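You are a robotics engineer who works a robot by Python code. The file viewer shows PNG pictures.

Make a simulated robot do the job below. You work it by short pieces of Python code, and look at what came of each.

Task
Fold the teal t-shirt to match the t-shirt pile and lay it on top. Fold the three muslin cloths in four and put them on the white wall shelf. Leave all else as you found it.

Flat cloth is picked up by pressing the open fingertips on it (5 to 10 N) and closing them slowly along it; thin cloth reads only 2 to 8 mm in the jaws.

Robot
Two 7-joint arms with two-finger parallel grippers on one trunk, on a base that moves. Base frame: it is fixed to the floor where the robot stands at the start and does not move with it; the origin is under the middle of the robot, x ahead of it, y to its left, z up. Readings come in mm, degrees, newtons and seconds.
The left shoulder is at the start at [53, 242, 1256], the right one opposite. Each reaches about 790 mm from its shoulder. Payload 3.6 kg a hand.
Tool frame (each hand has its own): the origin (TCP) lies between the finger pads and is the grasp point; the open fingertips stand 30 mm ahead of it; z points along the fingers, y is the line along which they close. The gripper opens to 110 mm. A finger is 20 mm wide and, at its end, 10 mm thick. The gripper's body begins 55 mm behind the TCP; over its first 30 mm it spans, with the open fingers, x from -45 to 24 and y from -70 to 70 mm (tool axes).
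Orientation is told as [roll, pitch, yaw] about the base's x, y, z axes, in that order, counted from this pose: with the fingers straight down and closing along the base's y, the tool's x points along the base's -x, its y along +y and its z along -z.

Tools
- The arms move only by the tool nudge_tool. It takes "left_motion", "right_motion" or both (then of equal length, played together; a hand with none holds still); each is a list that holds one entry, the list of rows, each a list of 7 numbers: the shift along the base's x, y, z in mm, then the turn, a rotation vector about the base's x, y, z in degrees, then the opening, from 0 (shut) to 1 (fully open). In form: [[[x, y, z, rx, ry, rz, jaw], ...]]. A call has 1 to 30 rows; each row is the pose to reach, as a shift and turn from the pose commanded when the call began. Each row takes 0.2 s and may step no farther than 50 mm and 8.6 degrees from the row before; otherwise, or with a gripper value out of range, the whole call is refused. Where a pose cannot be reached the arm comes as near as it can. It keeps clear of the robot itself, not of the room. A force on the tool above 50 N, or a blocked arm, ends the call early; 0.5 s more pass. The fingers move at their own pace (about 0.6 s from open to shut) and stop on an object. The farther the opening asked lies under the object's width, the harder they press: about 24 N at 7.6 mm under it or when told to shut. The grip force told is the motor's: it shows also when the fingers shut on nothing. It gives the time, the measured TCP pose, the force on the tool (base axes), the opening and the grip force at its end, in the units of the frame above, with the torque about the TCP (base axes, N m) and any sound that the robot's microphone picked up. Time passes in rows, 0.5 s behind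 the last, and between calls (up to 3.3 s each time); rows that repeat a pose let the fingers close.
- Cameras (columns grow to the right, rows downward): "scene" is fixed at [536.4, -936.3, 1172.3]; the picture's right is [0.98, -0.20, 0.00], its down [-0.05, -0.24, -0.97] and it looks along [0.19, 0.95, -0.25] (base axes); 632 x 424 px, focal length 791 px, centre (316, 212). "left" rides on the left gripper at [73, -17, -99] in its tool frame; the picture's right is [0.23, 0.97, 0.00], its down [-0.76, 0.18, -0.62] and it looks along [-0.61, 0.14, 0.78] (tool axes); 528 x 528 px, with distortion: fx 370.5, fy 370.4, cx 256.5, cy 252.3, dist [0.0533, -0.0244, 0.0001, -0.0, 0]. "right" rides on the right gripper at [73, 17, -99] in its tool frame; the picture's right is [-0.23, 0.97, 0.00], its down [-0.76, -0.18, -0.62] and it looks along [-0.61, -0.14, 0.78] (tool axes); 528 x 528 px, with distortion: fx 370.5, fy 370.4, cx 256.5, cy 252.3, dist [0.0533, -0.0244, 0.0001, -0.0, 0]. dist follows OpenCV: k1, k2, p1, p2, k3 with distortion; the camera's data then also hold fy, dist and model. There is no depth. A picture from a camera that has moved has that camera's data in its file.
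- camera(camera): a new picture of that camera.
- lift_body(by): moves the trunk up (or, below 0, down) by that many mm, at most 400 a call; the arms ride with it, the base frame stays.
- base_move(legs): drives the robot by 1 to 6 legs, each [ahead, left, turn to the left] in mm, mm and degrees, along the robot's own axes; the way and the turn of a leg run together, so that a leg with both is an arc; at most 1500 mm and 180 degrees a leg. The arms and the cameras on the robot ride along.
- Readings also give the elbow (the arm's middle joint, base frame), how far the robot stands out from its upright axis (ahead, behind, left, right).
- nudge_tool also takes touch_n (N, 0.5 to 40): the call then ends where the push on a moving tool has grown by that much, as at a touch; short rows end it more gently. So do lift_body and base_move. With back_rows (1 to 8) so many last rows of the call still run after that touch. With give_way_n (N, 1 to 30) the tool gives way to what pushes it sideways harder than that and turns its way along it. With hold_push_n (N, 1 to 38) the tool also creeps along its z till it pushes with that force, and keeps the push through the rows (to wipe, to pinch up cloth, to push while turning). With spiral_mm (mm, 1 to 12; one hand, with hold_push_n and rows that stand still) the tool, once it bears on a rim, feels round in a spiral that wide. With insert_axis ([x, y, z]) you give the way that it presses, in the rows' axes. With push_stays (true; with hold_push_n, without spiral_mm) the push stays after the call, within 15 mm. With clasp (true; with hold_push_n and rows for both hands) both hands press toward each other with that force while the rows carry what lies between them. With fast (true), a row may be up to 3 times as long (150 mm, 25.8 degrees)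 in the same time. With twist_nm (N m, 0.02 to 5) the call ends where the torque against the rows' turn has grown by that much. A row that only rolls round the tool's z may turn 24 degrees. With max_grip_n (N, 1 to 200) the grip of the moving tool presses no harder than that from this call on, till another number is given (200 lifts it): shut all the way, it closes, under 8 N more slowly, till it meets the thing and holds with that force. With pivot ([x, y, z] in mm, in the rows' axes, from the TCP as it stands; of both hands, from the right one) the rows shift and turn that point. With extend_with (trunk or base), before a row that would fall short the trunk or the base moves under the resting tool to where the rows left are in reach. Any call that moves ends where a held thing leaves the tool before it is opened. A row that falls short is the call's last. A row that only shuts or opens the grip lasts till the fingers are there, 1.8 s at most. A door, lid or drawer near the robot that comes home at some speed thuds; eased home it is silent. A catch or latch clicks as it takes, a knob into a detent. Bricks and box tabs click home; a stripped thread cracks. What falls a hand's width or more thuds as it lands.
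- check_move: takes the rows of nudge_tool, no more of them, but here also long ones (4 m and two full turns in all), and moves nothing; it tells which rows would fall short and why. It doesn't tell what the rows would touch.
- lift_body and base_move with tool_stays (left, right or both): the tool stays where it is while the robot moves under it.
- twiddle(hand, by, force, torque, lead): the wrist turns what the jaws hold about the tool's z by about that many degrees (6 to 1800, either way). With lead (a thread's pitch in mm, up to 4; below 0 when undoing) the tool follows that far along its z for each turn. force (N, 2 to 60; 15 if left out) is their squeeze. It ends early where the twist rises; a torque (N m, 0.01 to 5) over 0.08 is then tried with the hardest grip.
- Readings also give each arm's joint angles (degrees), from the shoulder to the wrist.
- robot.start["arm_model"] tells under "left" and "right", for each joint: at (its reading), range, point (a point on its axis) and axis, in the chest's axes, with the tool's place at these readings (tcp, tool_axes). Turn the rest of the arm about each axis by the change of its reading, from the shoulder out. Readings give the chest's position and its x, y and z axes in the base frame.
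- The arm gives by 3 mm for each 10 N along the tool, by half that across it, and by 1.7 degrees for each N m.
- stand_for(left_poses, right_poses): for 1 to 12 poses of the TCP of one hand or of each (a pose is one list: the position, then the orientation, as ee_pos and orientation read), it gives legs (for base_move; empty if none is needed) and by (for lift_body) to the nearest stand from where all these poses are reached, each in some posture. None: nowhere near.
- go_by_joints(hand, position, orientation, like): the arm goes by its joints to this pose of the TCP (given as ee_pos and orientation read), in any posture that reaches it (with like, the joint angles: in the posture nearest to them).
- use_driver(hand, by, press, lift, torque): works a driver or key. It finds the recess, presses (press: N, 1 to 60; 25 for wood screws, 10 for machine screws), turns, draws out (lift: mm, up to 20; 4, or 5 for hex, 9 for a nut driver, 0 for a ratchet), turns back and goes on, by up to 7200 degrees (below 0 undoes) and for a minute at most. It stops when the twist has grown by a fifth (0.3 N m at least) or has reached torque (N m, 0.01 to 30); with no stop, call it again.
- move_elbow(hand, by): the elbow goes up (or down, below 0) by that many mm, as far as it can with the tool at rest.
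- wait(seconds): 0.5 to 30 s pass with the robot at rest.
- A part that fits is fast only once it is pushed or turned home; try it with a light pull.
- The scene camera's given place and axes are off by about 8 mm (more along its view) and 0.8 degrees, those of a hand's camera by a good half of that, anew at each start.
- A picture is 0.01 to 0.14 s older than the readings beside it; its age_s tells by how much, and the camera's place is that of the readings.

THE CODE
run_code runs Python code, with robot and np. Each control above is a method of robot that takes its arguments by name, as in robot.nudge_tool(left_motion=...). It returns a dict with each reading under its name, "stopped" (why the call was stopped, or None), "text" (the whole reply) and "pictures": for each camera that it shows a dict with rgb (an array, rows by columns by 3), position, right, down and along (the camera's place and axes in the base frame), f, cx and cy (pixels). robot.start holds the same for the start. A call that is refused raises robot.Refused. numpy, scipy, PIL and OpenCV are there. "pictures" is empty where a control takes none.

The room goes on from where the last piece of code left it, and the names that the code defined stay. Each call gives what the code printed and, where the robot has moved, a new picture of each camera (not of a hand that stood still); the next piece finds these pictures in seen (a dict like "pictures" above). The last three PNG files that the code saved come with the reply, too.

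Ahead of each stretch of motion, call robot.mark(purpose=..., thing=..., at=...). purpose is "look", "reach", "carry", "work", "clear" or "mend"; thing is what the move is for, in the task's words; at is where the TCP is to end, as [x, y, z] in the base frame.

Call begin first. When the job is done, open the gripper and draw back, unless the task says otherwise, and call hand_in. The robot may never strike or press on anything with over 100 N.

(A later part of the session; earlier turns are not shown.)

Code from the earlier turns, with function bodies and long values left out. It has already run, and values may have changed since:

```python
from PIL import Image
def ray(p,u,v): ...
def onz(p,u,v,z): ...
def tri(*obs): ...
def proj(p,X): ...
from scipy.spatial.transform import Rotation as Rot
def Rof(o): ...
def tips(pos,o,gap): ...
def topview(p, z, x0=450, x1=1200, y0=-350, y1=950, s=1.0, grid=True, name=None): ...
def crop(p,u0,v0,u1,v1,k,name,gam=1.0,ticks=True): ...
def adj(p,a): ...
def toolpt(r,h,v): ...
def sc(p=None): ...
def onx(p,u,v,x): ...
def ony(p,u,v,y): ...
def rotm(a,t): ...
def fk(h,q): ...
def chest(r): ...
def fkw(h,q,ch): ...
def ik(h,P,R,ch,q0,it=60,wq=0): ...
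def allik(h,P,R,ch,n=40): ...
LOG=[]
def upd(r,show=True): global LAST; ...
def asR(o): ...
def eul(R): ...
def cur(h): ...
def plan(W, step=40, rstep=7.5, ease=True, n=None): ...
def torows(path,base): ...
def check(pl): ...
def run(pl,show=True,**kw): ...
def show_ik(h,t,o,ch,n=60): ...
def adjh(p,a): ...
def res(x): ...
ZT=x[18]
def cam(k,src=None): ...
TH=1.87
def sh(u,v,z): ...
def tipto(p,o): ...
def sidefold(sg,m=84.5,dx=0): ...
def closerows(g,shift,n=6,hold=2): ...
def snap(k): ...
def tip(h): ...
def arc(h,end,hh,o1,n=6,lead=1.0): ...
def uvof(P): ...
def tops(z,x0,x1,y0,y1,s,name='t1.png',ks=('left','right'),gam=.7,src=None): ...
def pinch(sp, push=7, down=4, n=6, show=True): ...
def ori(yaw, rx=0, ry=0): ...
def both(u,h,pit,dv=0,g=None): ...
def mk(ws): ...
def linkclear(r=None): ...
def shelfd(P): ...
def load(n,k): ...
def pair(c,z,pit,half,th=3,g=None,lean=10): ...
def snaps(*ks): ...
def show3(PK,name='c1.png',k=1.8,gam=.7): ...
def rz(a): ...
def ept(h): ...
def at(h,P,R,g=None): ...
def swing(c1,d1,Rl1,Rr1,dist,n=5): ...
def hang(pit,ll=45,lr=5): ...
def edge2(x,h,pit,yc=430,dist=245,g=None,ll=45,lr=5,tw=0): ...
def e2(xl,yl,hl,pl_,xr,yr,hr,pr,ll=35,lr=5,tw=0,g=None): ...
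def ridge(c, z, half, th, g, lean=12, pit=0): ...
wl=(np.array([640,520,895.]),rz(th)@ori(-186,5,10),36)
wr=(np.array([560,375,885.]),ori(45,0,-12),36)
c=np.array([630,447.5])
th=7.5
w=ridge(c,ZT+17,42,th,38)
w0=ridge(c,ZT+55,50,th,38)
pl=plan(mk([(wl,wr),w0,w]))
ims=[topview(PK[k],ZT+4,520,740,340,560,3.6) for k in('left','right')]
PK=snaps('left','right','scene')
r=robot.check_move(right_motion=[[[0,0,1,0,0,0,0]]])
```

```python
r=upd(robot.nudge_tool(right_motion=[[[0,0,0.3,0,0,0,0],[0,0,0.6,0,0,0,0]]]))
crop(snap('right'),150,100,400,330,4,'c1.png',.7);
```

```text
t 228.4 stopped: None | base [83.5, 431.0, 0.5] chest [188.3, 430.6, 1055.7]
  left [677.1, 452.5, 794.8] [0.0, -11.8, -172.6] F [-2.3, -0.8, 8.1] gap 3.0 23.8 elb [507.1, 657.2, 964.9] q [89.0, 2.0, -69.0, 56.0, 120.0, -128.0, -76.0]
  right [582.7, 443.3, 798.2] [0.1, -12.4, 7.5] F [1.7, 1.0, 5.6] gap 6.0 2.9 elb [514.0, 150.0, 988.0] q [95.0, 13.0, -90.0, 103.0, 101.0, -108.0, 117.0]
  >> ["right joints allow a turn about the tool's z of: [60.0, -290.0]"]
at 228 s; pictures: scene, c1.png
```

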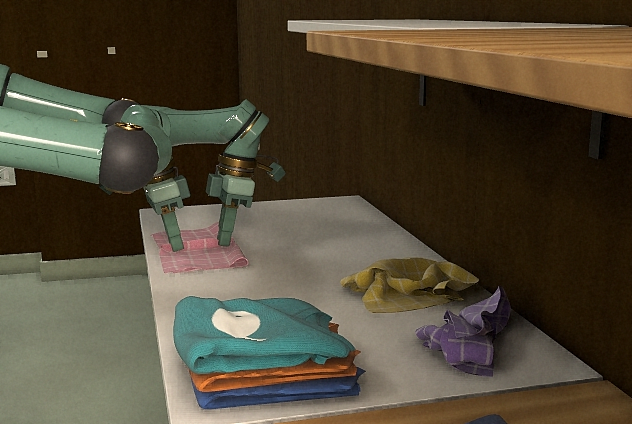

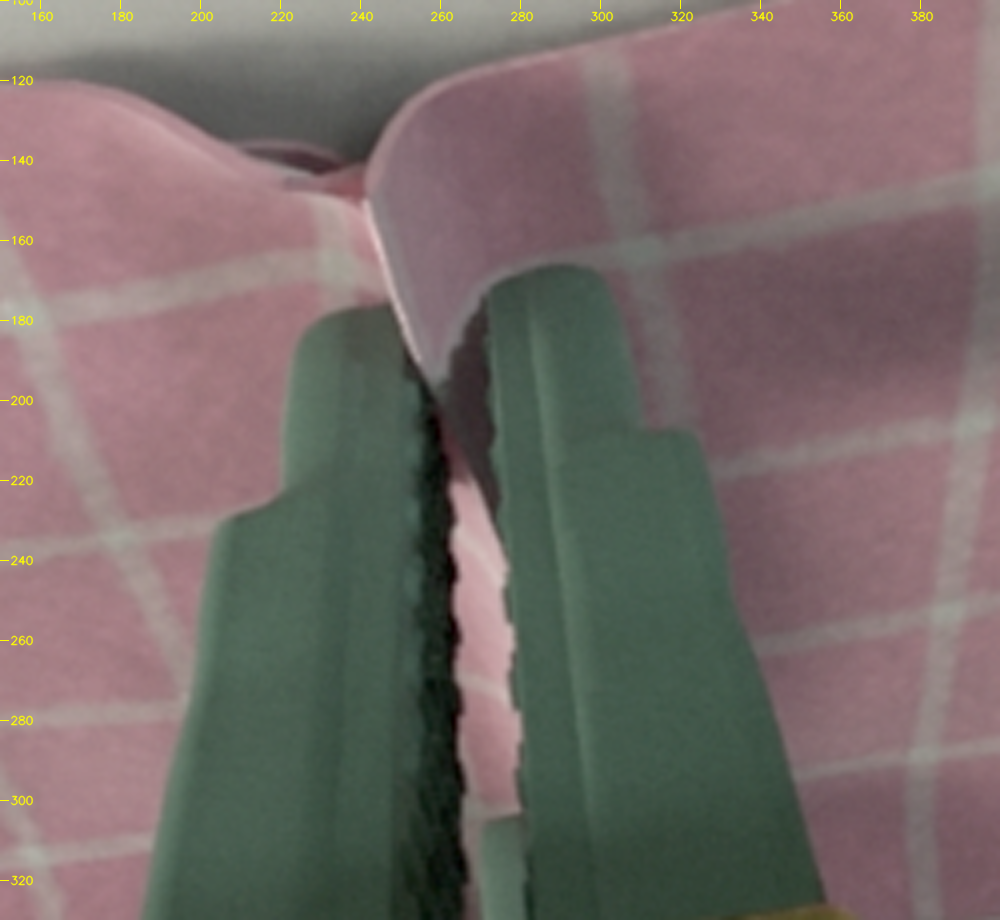

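```python
for r in LOG[-32:]:
    print(r.get('time_s'),r.get('left_finger_gap'),r.get('left_finger_force'),'|',r.get('right_finger_gap'),r.get('right_finger_force'),r.get('stopped'))
print(LOG[-2]['text']);print(LOG[-1]['text'])
```

```text
119.1 8.0 18.7 | 8.2 19.1 None
120.0 28.0 0.1 | 28.2 0.1 None
121.0 28.0 0.2 | 28.2 0.0 None
125.1 108.0 0.0 | 109.2 0.1 None
126.9 108.0 0.1 | 109.2 0.1 None
129.0 108.0 0.0 | 109.2 0.0 None
135.7 108.0 0.0 | 109.2 0.2 None
139.9 26.0 0.1 | 46.0 0.0 None
141.5 29.0 0.2 | 46.0 0.2 None
142.6 28.5 0.1 | 46.0 0.0 None
149.2 4.5 4.3 | 46.0 0.0 None
152.8 1.8 24.1 | 46.0 0.0 None
153.9 1.8 23.1 | 46.0 0.1 None
162.4 1.8 24.0 | 46.0 0.1 None
163.4 1.8 23.7 | 46.0 0.1 None
167.9 1.8 24.1 | 49.0 0.1 None
173.5 1.8 24.3 | 34.0 0.1 None
178.3 1.8 24.0 | 34.0 0.1 None
182.5 1.8 24.2 | 51.0 0.1 None
188.7 1.8 23.3 | 51.0 0.1 None
191.2 1.8 24.6 | 45.0 0.1 None
194.1 1.8 24.5 | 2.0 24.2 None
197.3 1.8 24.2 | 2.0 24.0 None
203.9 1.8 24.3 | 2.0 23.6 None
205.2 1.8 24.5 | 2.0 24.3 None
207.3 1.8 23.9 | 2.0 24.2 None
211.2 1.8 23.9 | 2.0 24.1 None
215.3 31.0 0.0 | 31.8 0.0 None
218.7 37.0 0.0 | 37.8 0.0 None
219.9 37.0 0.1 | 37.5 0.0 None
227.9 3.0 24.2 | 6.0 2.7 None
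228.4 3.0 23.8 | 6.0 2.9 None
time_s: 227.9
left_ee_pos: [677.1, 452.5, 794.8]
left_orientation: [0.0, -11.8, -172.6]
left_force: [-2.0, -1.0, 7.7]
left_mean force: [-1.87, -0.95, 7.57]
left_wrist_torque: [0.03, 0.07, 0.0]
left_finger_gap: 3.0
left_finger_force: 24.2
left_joint angles: [89.0, 1.8, -69.2, 55.8, 119.7, -128.0, -76.4]
left_elbow: [507.1, 657.2, 964.9]
right_ee_pos: [582.7, 443.5, 798.1]
right_orientation: [0.1, -12.4, 7.5]
right_force: [1.4, 0.9, 7.5]
right_mean force: [0.92, 0.49, 7.42]
right_wrist_torque: [0.08, -0.15, 0.05]
right_finger_gap: 6.0
right_finger_force: 2.7
right_joint angles: [95.1, 12.9, -89.4, 102.6, 100.6, -107.7, 117.0]
right_elbow: [514.0, 150.1, 986.9]
left joints allow a turn about the tool's z of: [110.0, -280.0]
right joints allow a turn about the tool's z of: [60.0, -290.0]
trunk travel left (down, up): [-169.0, 594.0]
robot x, y, heading: [83.5, 431.0, 0.5]
stands out: [710.0, 310.0, 300.0, 330.0]
chest position: [188.2, 430.5, 1055.8]
chest axes: [[0.9575, 0.0072, -0.2883], [-0.0075, 1.0, 0.0], [0.2883, 0.0022, 0.9575]]
time_s: 228.4
left_ee_pos: [677.1, 452.5, 794.8]
left_orientation: [0.0, -11.8, -172.6]
left_force: [-2.3, -0.8, 8.1]
left_wrist_torque: [0.02, 0.08, 0.0]
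left_finger_gap: 3.0
left_finger_force: 23.8
left_joint angles: [89.0, 1.8, -69.2, 55.8, 119.7, -128.0, -76.4]
left_elbow: [507.1, 657.2, 964.9]
right_ee_pos: [582.7, 443.3, 798.2]
right_orientation: [0.1, -12.4, 7.5]
right_force: [1.7, 1.0, 5.6]
right_wrist_torque: [0.09, -0.15, 0.06]
right_finger_gap: 6.0
right_finger_force: 2.9
right_joint angles: [95.1, 12.9, -89.5, 102.6, 100.6, -107.8, 117.1]
right_elbow: [514.0, 150.0, 988.0]
right joints allow a turn about the tool's z of: [60.0, -290.0]
trunk travel left (down, up): [-169.0, 594.0]
robot x, y, heading: [83.5, 431.0, 0.5]
stands out: [710.0, 310.0, 300.0, 330.0]
chest position: [188.3, 430.6, 1055.7]
chest axes: [[0.9574, 0.0072, -0.2885], [-0.0075, 1.0, 0.0], [0.2885, 0.0022, 0.9575]]
at 228 s; pictures: none, as the robot has not moved
```

```python
robot.mark(purpose='work',thing='pink muslin cloth',at=[640,450,950])
rows=[[0,0,z,0,0,0,0] for z in(1,2.5,4,6)]
r=upd(robot.nudge_tool(left_motion=[rows],right_motion=[rows]))
crop(snap('right'),150,100,400,330,4,'c1.png',.7);
```

```text
t 229.7 stopped: None | base [83.5, 431.0, 0.5] chest [189.2, 430.5, 1055.7]
  left [677.7, 453.5, 797.2] [-0.2, -12.1, -172.5] F [-2.3, -0.6, -0.1] gap 3.0 23.7 elb [507.0, 658.1, 966.1] q [89.0, 2.0, -69.0, 56.0, 121.0, -129.0, -76.0]
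  right [583.2, 443.4, 802.2] [0.0, -12.4, 7.5] F [1.4, -0.3, 0.1] gap 3.2 24.1 elb [515.1, 150.0, 990.9] q [96.0, 13.0, -89.0, 103.0, 101.0, -108.0, 117.0]
  >> ["left joints allow a turn about the tool's z of: [110.0, -280.0]", "right joints allow a turn about the tool's z of: [60.0, -300.0]"]
at 230 s; pictures: scene, right, c1.png
```

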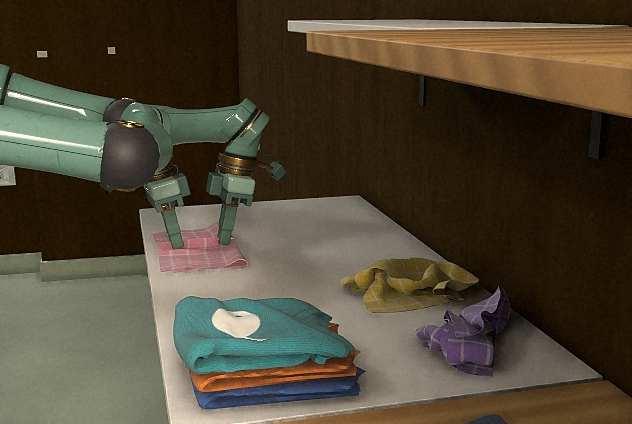

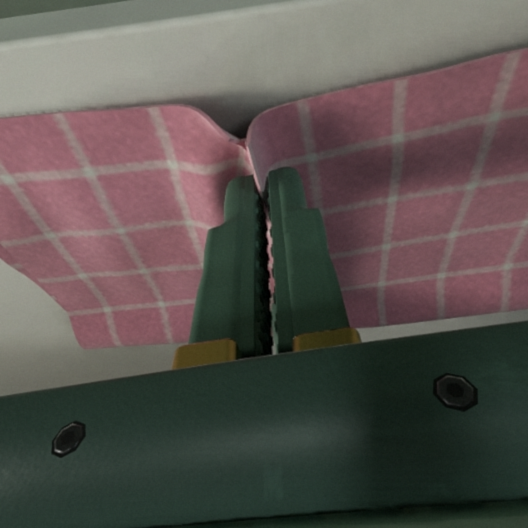

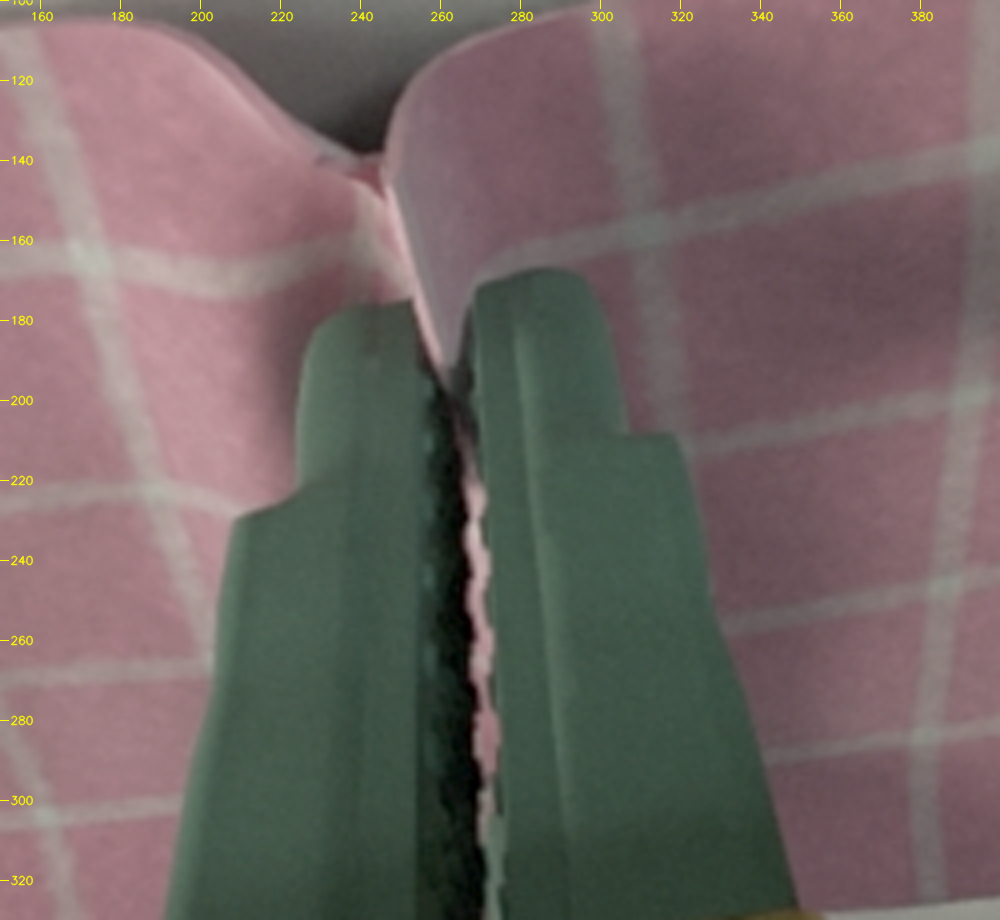

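```python
def grab():
    global RG
    a,b=tip('left'),tip('right');c=(a+b)/2;d=a-b;th0=np.degrees(np.arctan2(d[1],d[0]));h=np.linalg.norm(d[:2])/2
    Z=rz(-th0);RG=dict(half=h,Rl=Z@cur('left')[1],Rr=Z@cur('right')[1]);return c,th0
def rig(c,th,pit=0,g=None,dh=0):
    Q=rz(TH)@Rot.from_euler('y',pit,degrees=True).as_matrix()@rz(th-TH);c=np.array(c,float);d=Q@[RG['half']+dh,0,0]
    a,b=Q@RG['Rl'],Q@RG['Rr'];return (tipto(c+d,a),a,g),(tipto(c-d,b),b,g)
c0,th0=grab();print(c0,th0,RG['half'])
ws=[rig(c0+[-3,0,60],th0),rig(c0+[-12,0,135],th0+4),rig([600,442,ZT+190],30,-3),rig([590,436,ZT+225],60,-10),rig([590,431,ZT+250],90+TH,-22)]
pl=plan(mk(ws),step=30,rstep=6)
if check(pl):
    run(pl);print(linkclear())
PK=snaps('left','right','scene');show3(PK,'c1.png',1.8)
crop(PK['scene'],100,60,300,260,5,'s1.png',.8);
```

```text
[630.51927952 448.5119324  770.38325663] 5.9569579742093435 41.15456131977869
21 rows: every row is in reach
t 234.4 stopped: None | base [83.5, 431.0, 0.5] chest [189.3, 430.5, 1055.4]
  left [577.3, 477.7, 1040.3] [22.2, -11.9, -91.3] F [0.8, -3.8, 0.1] gap 2.8 24.4 elb [468.0, 799.0, 1166.2] q [130.0, 29.0, -84.0, 114.0, 126.0, -101.0, 30.0]
  right [580.0, 383.4, 1039.7] [-22.5, -10.8, 98.2] F [-2.2, 3.1, -0.3] gap 3.0 23.7 elb [507.9, 93.9, 1061.1] q [106.0, 22.0, -56.0, 114.0, 132.0, -137.0, 42.0]
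  >> ["left joints allow a turn about the tool's z of: [240.0, -170.0]", "right joints allow a turn about the tool's z of: [180.0, -230.0]"]
{'left': 194, 'right': 185}
at 235 s; pictures: scene, right, left, c1.png, s1.png
```

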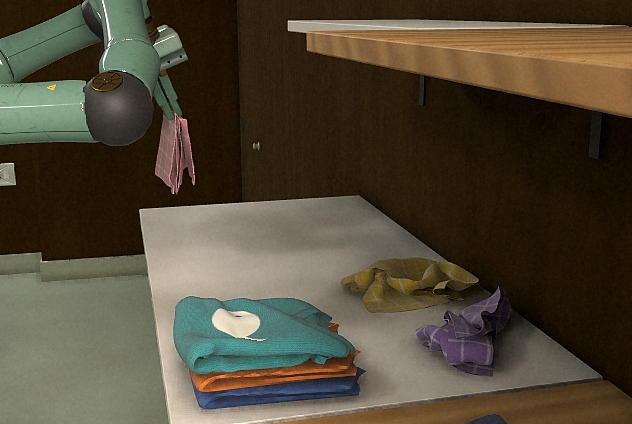

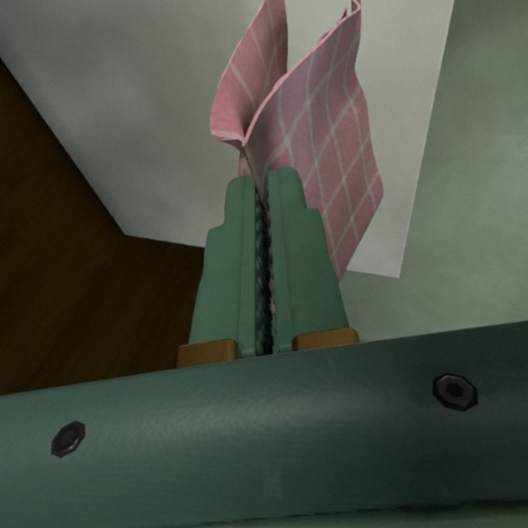

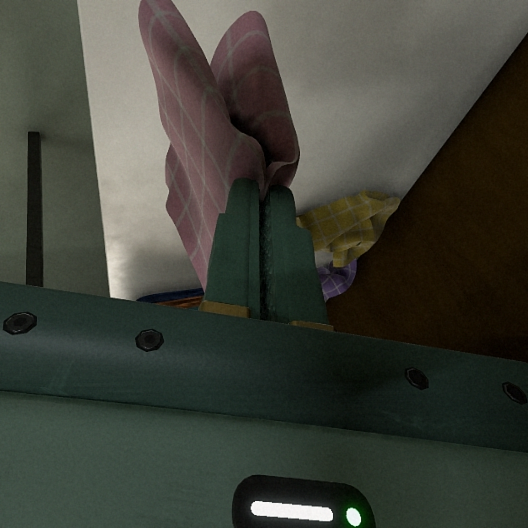

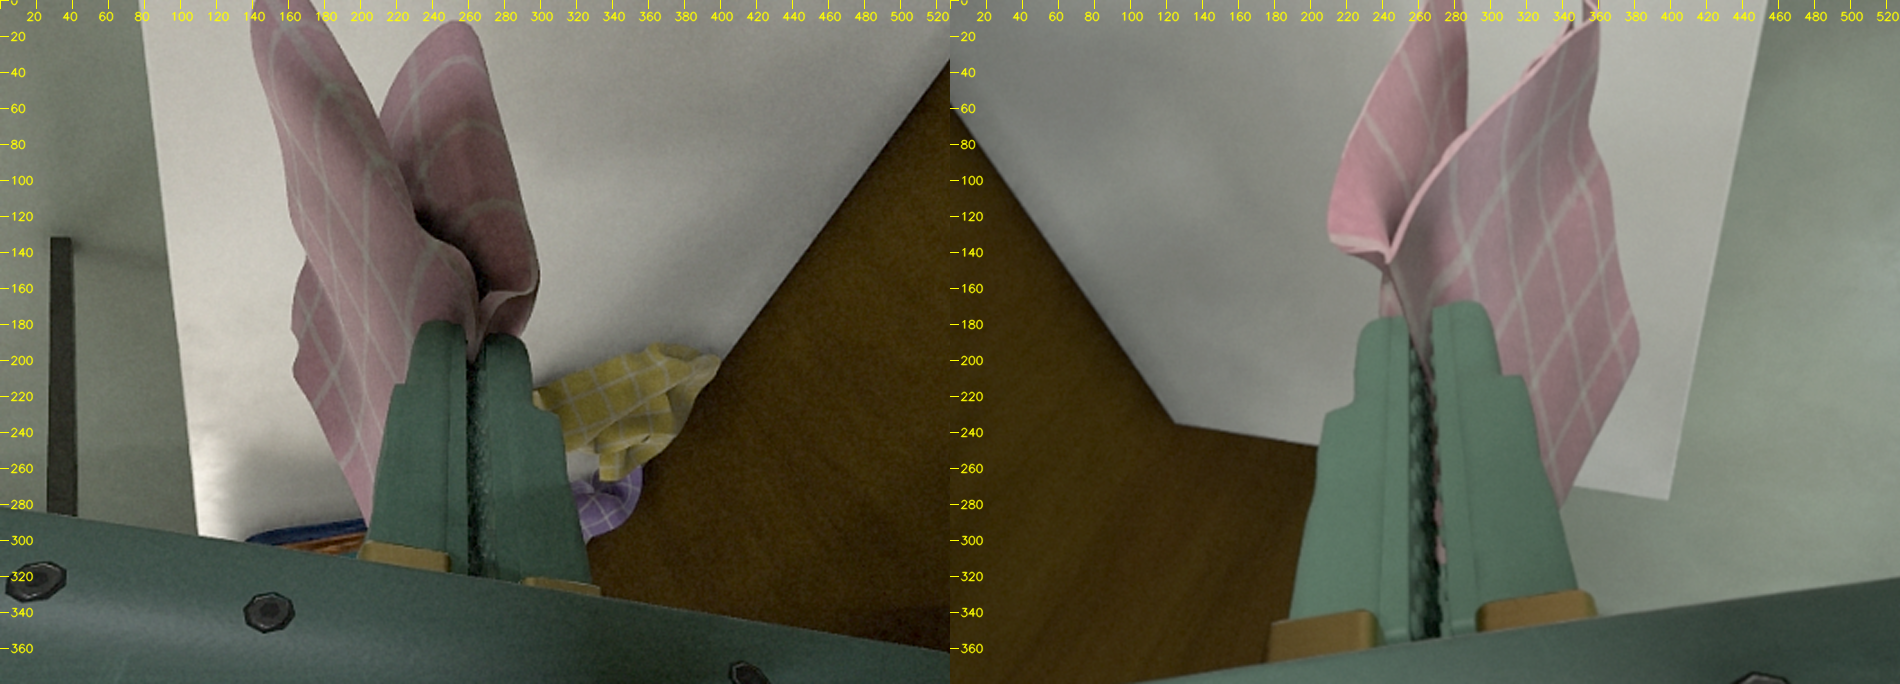

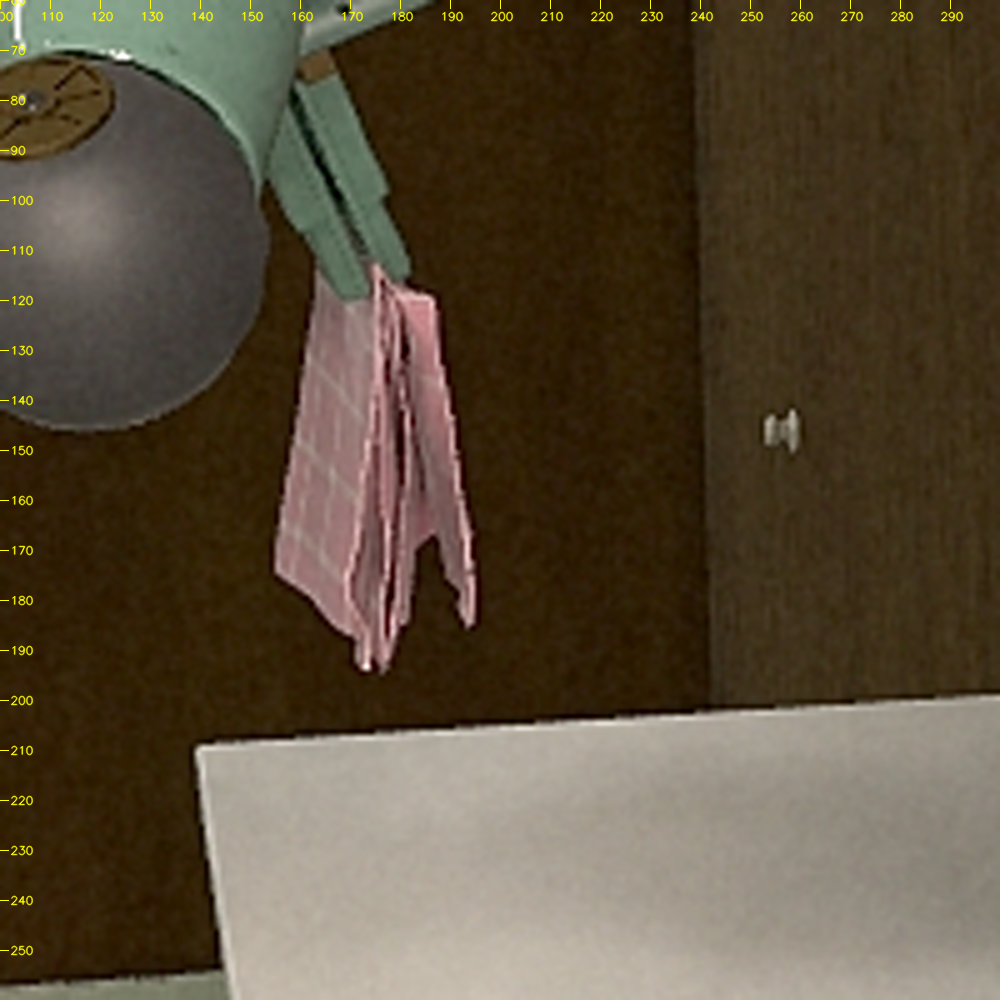

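```python
robot.mark(purpose='carry',thing='pink muslin cloth',at=[830,380,1200])
r=upd(robot.lift_body(by=310));print(r['trunk travel left (down, up)'],r['stands out'],tip('left'),tip('right'))
PK=snaps('left','right','scene')
im=np.hstack([crop(PK[h],0,0,528,528,1.8,None,.6) for h in('left','right')]);Image.fromarray(im).save('c1.png')
```

```text
t 238.9 stopped: None | base [83.5, 431.0, 0.5] chest [97.8, 429.5, 1366.7]
  left [577.8, 477.3, 1349.0] [22.3, -12.0, -91.1] F [0.4, -3.5, -0.2] gap 2.8 24.4 elb [392.0, 776.2, 1469.0] q [112.0, 24.0, -88.0, 95.0, 121.0, -96.0, 13.0]
  right [580.5, 384.3, 1348.9] [-22.2, -10.7, 97.9] F [-1.7, 2.6, -0.2] gap 3.0 24.1 elb [406.0, 86.8, 1437.9] q [105.0, 25.0, -78.0, 94.0, 121.0, -105.0, 9.0]
[-479.0, 284.0] [530.0, 310.0, 400.0, 410.0] [ 589.07080121  471.31166836 1321.85025001] [ 591.01883129  390.96611877 1321.60683146]
at 239 s; pictures: scene, right, left, c1.png
```

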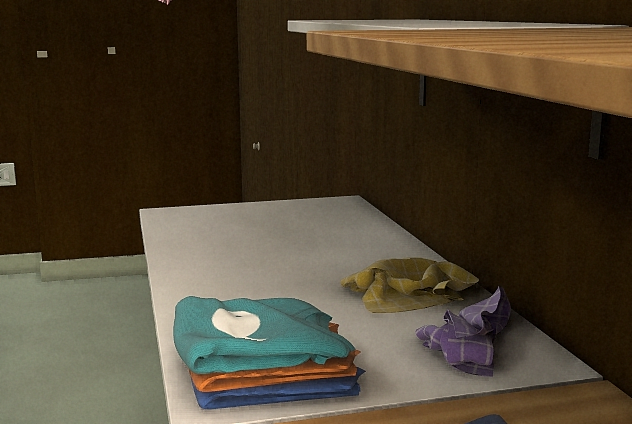

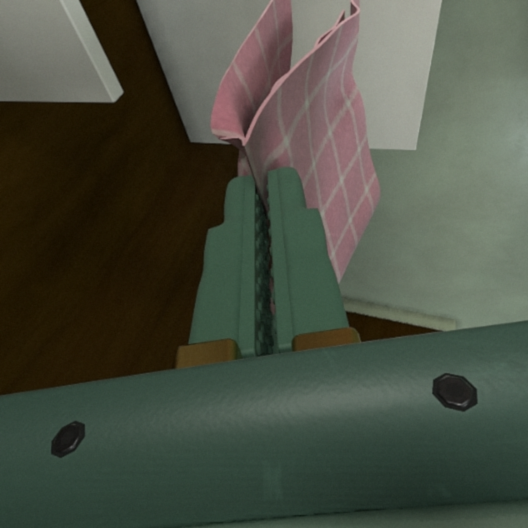

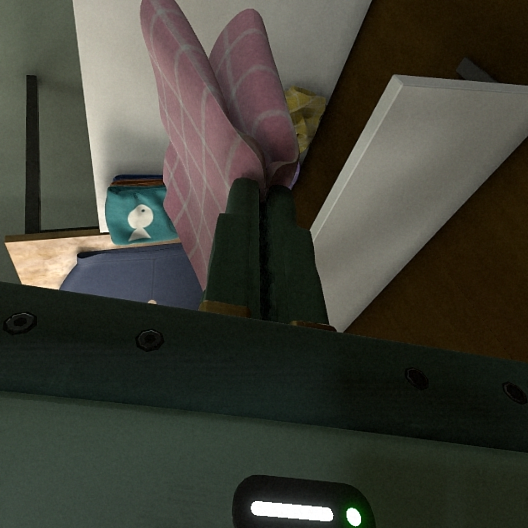

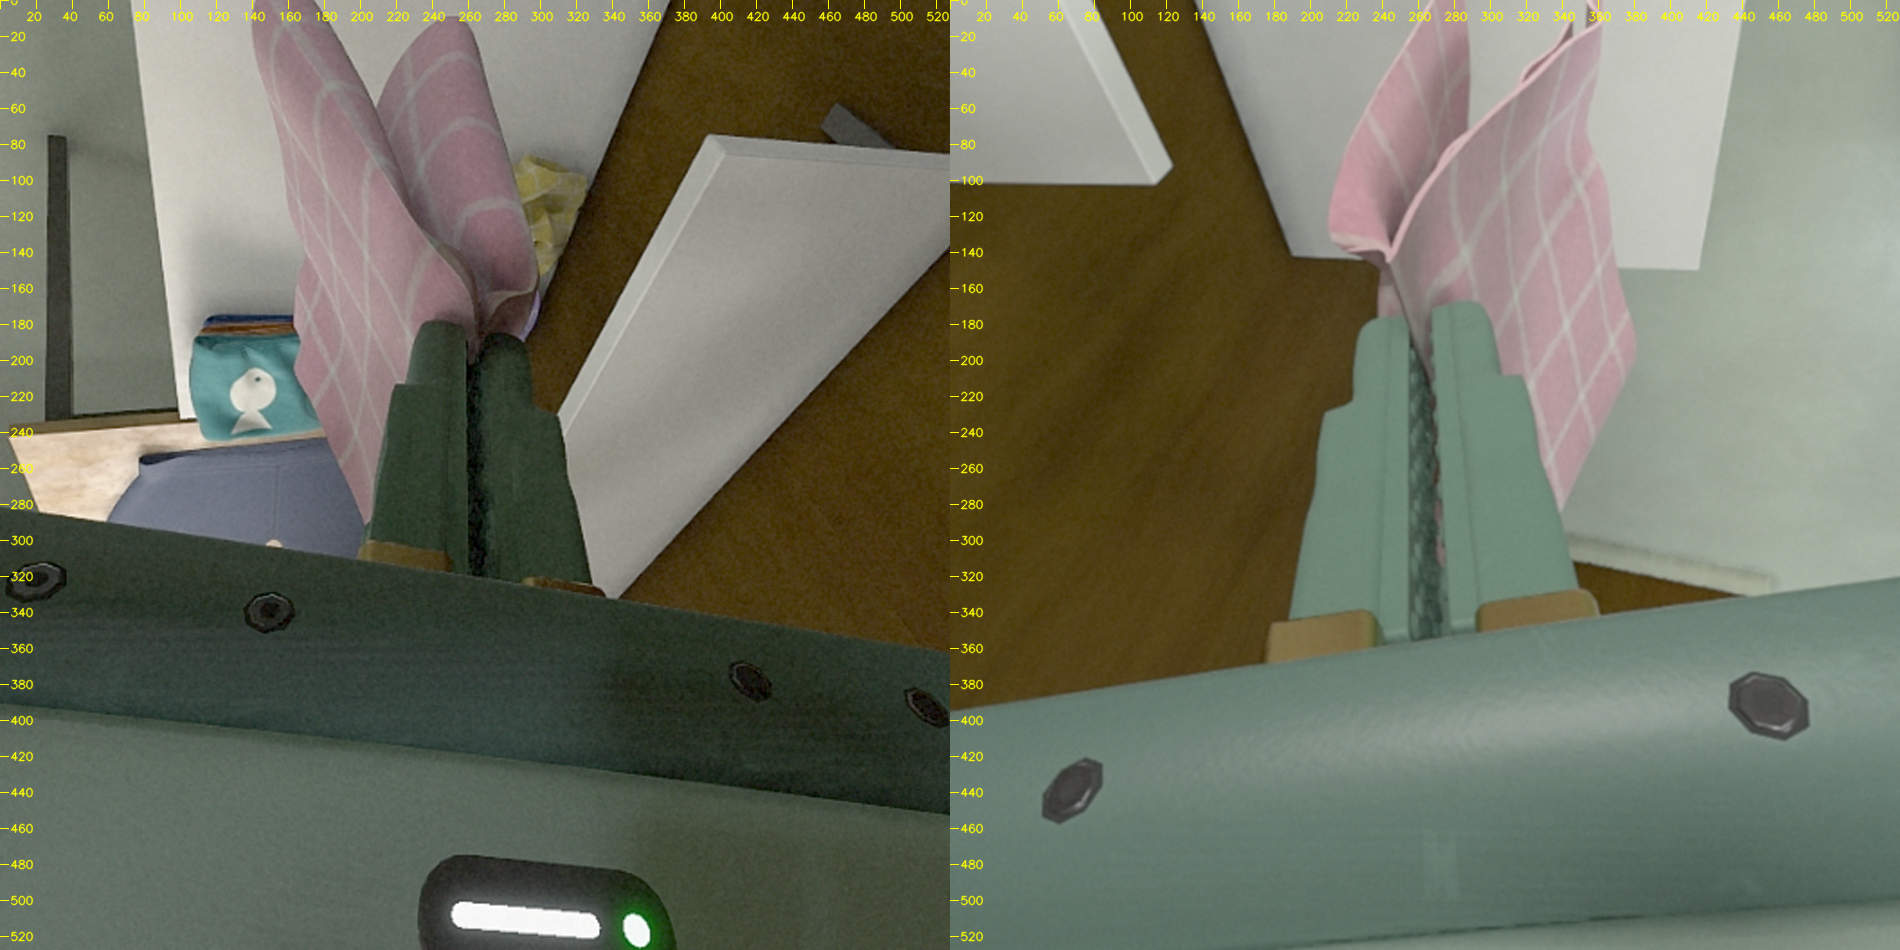

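```python
print(tri((PK['left'],404,86),(PK['right'],113,103)),tri((PK['left'],393,75),(PK['right'],124,92)))
for uv in [(404,86),(527,86),(527,136),(430,240),(343,330),(318,238)]: print(uv,onz(PK['left'],*uv,1163).round())
for uv in [(113,103),(1,101),(61,1)]: print(uv,onz(PK['right'],*uv,1163).round())
for uv in [(527,136),(430,240)]:
    o,d=ray(PK['left'],*uv)
for uv in [(527,330),(400,335),(527,250)]:
    o,d=ray(PK['left'],*uv);print(uv,(o+d*(1035-o[0])/d[0]).round())
```

```text
(array([ 790.2,  452. , 1174.7]), [1.7, 1.7]) (array([ 789.5,  452. , 1157. ]), [1.8, 1.8])
(404, 86) [ 800.  447. 1163.]
(527, 86) [ 961.  460. 1163.]
(527, 136) [1039.  401. 1163.]
(430, 240) [1052.  194. 1163.]
(343, 330) [1058. -145. 1163.]
(318, 238) [ 811.  229. 1163.]
(113, 103) [ 805.  460. 1163.]
(1, 101) [ 953.  466. 1163.]
(61, 1) [ 805.  379. 1163.]
(527, 330) [1035.  241. 1352.]
(400, 335) [1035.   36. 1260.]
(527, 250) [1035.  310. 1273.]
at 239 s; pictures: none, as the robot has not moved
```

```python
crop(PK['scene'],270,5,340,50,12,'s1.png',.8)
im=np.hstack([crop(PK['left'],380,60,440,110,12,None,.8),crop(PK['right'],85,70,145,120,12,None,.8)]);Image.fromarray(im).save('c1.png')
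print(tri((PK['left'],404,86),(PK['right'],113,103),(PK['scene'],288,20.5)),tri((PK['left'],393,75),(PK['right'],124,92),(PK['scene'],288,31)))
# table corners seen by right cam
print(onz(PK['right'],191,142,ZT).round(),onz(PK['right'],416,150,ZT).round(),onz(PK['left'],100,232,ZT).round())
```

```text
(array([ 797.1,  452.5, 1166.2]), [3.9, 5.1, 4.1]) (array([ 796.7,  452.4, 1148.1]), [4.0, 5.1, 3.7])
[1041.  816.  763.] [531. 790. 763.] [ 557. -198.  763.]
at 239 s; pictures: s1.png, c1.png
```

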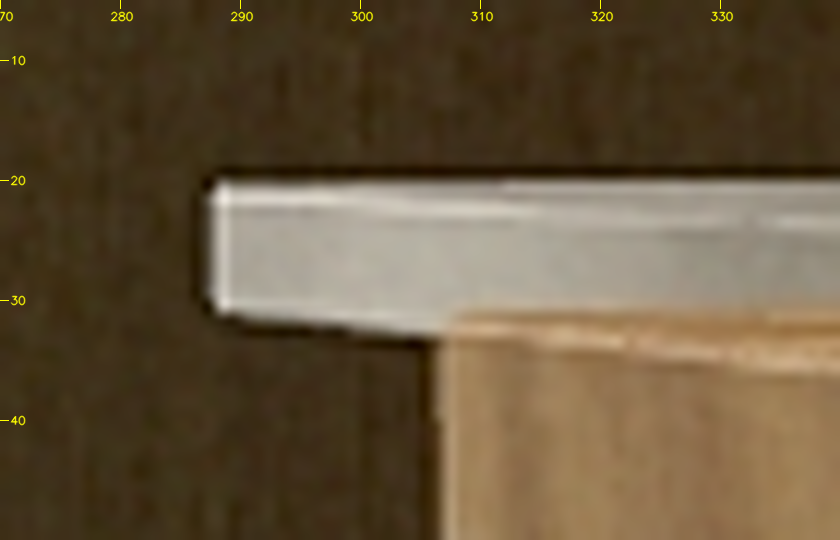

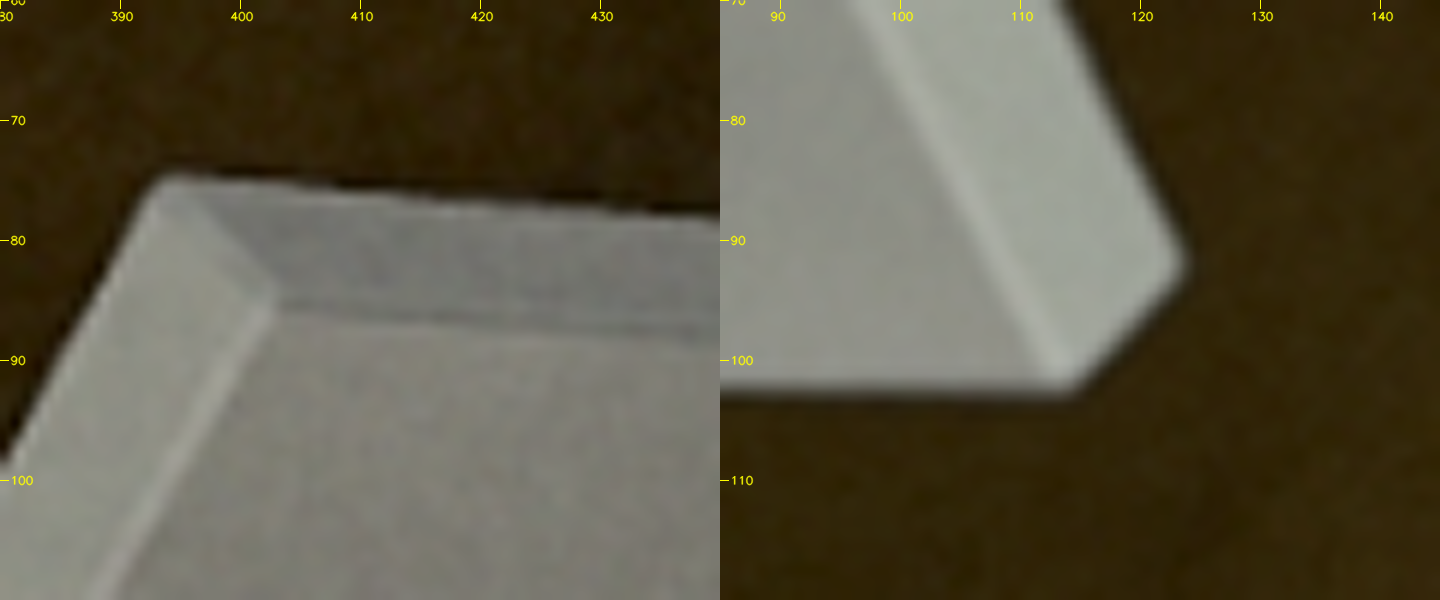

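```python
ZS=1168
r=upd(robot.base_move(legs=[[150,-82,0]]),False);print(r['robot x, y, heading'],r['stopped'],tip('left'),tip('right'))
ws=[rig([860,350,1320],90+TH,-42),rig([955,352,1312],90+TH,-58)]
pl=plan(mk(ws),step=32,rstep=6)
if check(pl): run(pl)
PK=snaps('left','right','scene');show3(PK,'c1.png',1.8,.6)
crop(PK['scene'],280,0,480,50,8,'s1.png',.8);
```

```text
[233.1, 347.4, 0.4] None [ 739.41929826  390.21487757 1322.86972546] [ 741.17394959  310.37469359 1322.75490655]
8 rows: every row is in reach
t 245.2 stopped: None | base [233.0, 347.4, 0.4] chest [248.6, 348.9, 1366.8]
  left [928.6, 398.8, 1327.0] [58.5, -7.6, -97.9] F [-0.4, -1.6, -0.1] gap 2.8 23.8 elb [574.0, 644.9, 1391.9] q [96.0, 15.0, -86.0, 68.0, 66.0, -63.0, -11.0]
  right [931.9, 304.3, 1327.4] [-58.4, -5.4, 103.4] F [-2.0, 1.1, -0.3] gap 2.8 23.7 elb [579.0, 56.1, 1363.0] q [90.0, 15.0, -74.0, 67.0, 64.0, -66.0, -24.0]
  >> ["left joints allow a turn about the tool's z of: [170.0, -230.0]", "right joints allow a turn about the tool's z of: [240.0, -160.0]"]
at 246 s; pictures: scene, right, left, c1.png, s1.png
```

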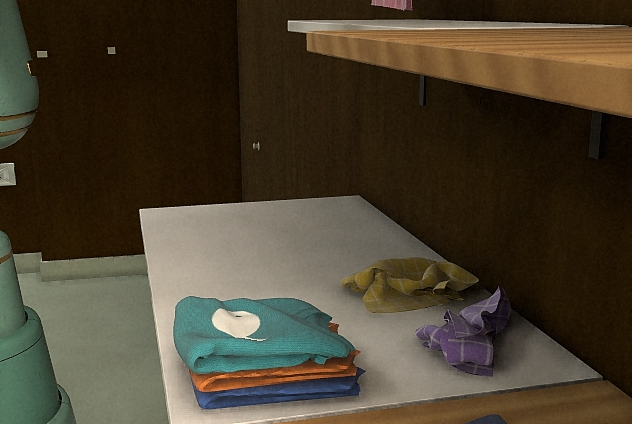

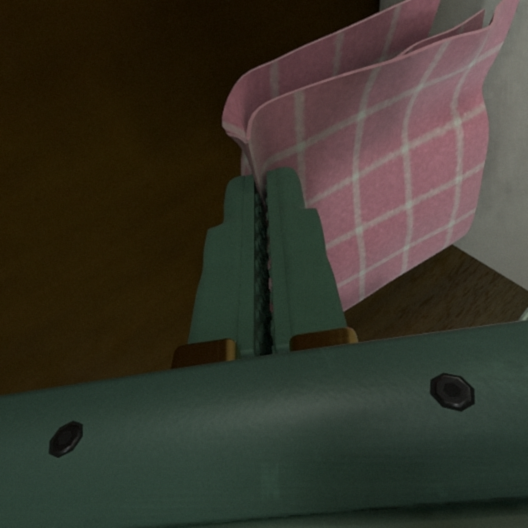

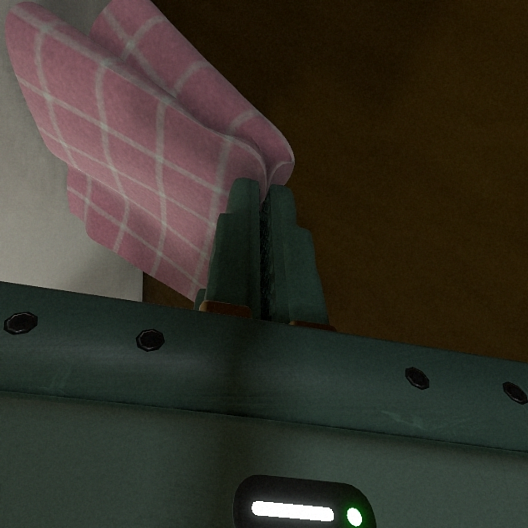

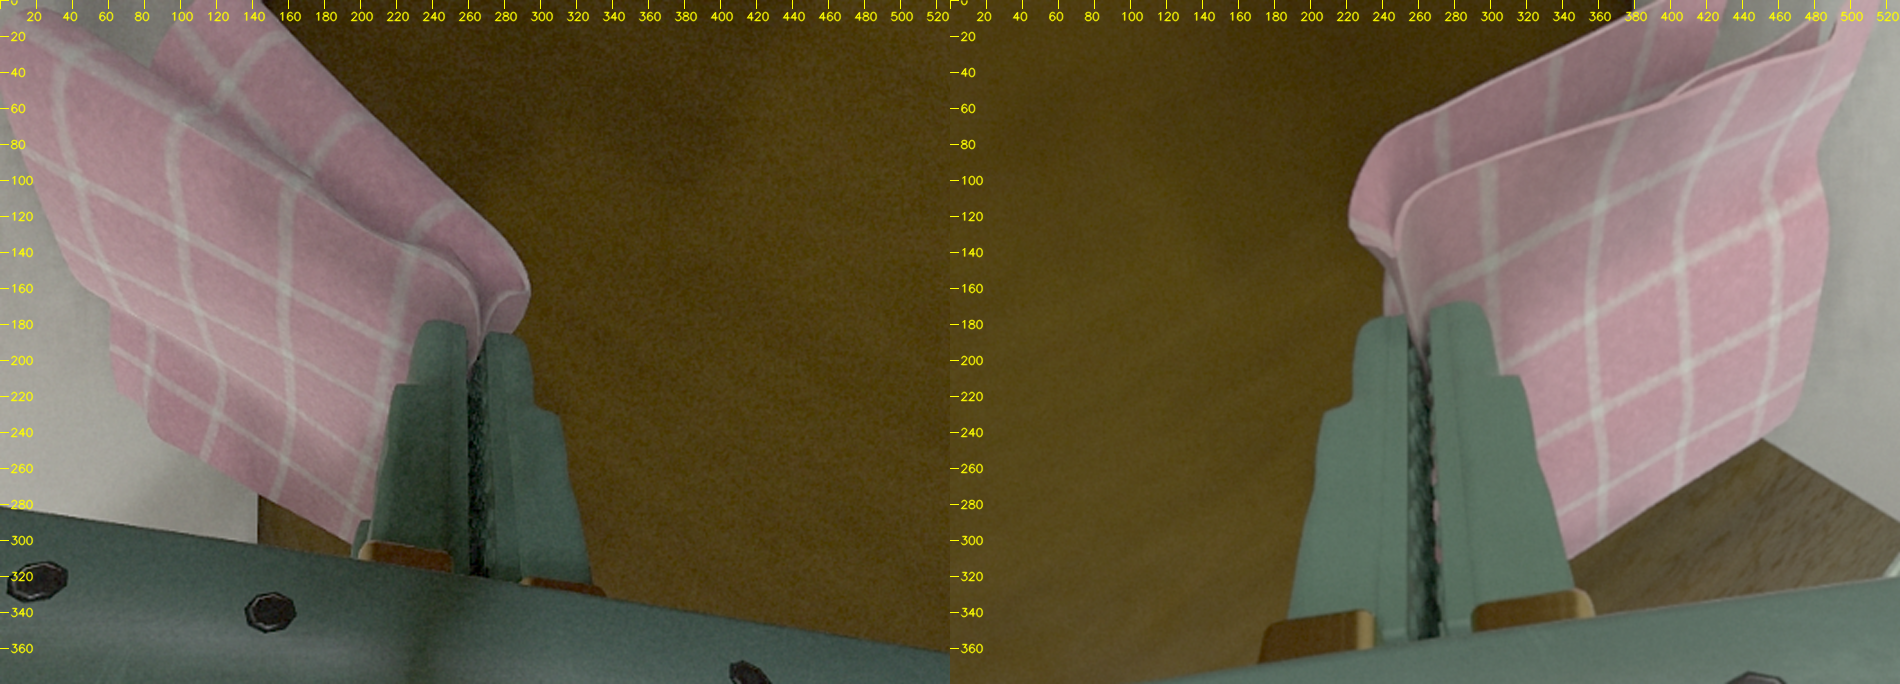

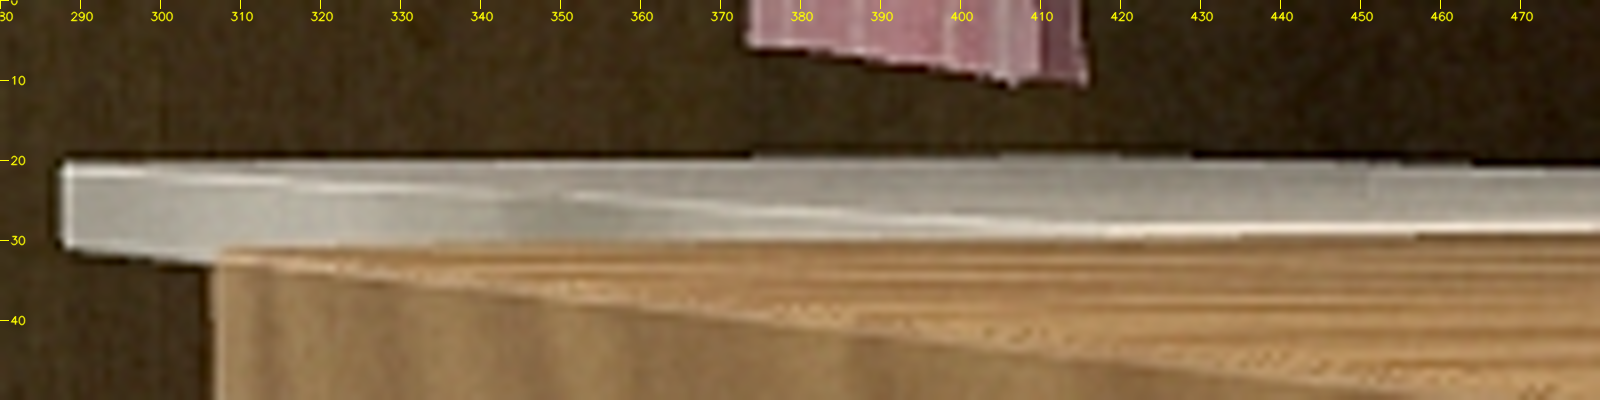

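```python
print(ony(PK['scene'],374,5,420).round(),ony(PK['scene'],406,10,285).round(),ony(PK['scene'],416,10,285).round())
print(tri((PK['scene'],374,5.5),(PK['right'],465,234)),tri((PK['scene'],406,10),(PK['left'],85,242)))
print(tri((PK['right'],451,243),(PK['scene'],415,19.5)),onz(PK['right'],451,243,ZS),onz(PK['right'],451,243,1163))
print(onz(PK['left'],143,275,ZS),onz(PK['left'],146,2,ZS))
```

```text
[ 942.  420. 1188.] [ 954.  285. 1179.] [ 971.  285. 1179.]
(array([ 940.3,  421. , 1186.7]), [1.9, 1.9]) (array([ 952.2,  262. , 1185.5]), [8.1, 8.1])
(array([ 990. ,  455.1, 1163. ]), [37.0, 37.0]) [ 952.9219779   461.21460888 1168.        ] [ 955.18526919  467.77960117 1163.        ]
[1044.12915905  108.44908121 1168.        ] [1036.20985934  401.81210076 1168.        ]
at 246 s; pictures: none, as the robot has not moved
```

```python
def shw(x,h,pit,y=352,g=None): return rig([x,y+(x-955)*np.tan(np.radians(TH)),1164+h],90+TH,pit,g)
ws=[shw(983,141,-60),shw(992,131,-62),shw(980,121,-62),shw(948,116,-62),shw(915,101,-62)]
pl=plan(mk(ws),step=17,rstep=6)
if check(pl): run(pl)
PK=snaps('left','right','scene');show3(PK,'c1.png',1.8,.6)
crop(PK['scene'],280,0,480,50,8,'s1.png',.8);
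```

```text
9 rows: every row is in reach
t 248.4 stopped: None | base [233.1, 347.4, 0.4] chest [248.6, 349.0, 1366.9]
  left [887.5, 396.4, 1279.5] [62.4, -7.2, -98.1] F [-0.2, -2.6, -0.3] gap 2.8 24.4 elb [566.8, 675.8, 1362.0] q [91.0, 21.0, -88.0, 85.0, 51.0, -67.0, 5.0]
  right [890.7, 301.9, 1279.2] [-62.3, -4.4, 103.8] F [-1.9, 2.3, 0.0] gap 2.8 24.3 elb [567.2, 19.1, 1323.9] q [82.0, 22.0, -76.0, 85.0, 50.0, -68.0, -10.0]
  >> ["left joints allow a turn about the tool's z of: [220.0, -230.0]", "right joints allow a turn about the tool's z of: [240.0, -210.0]"]
at 248 s; pictures: scene, right, left, c1.png, s1.png
```

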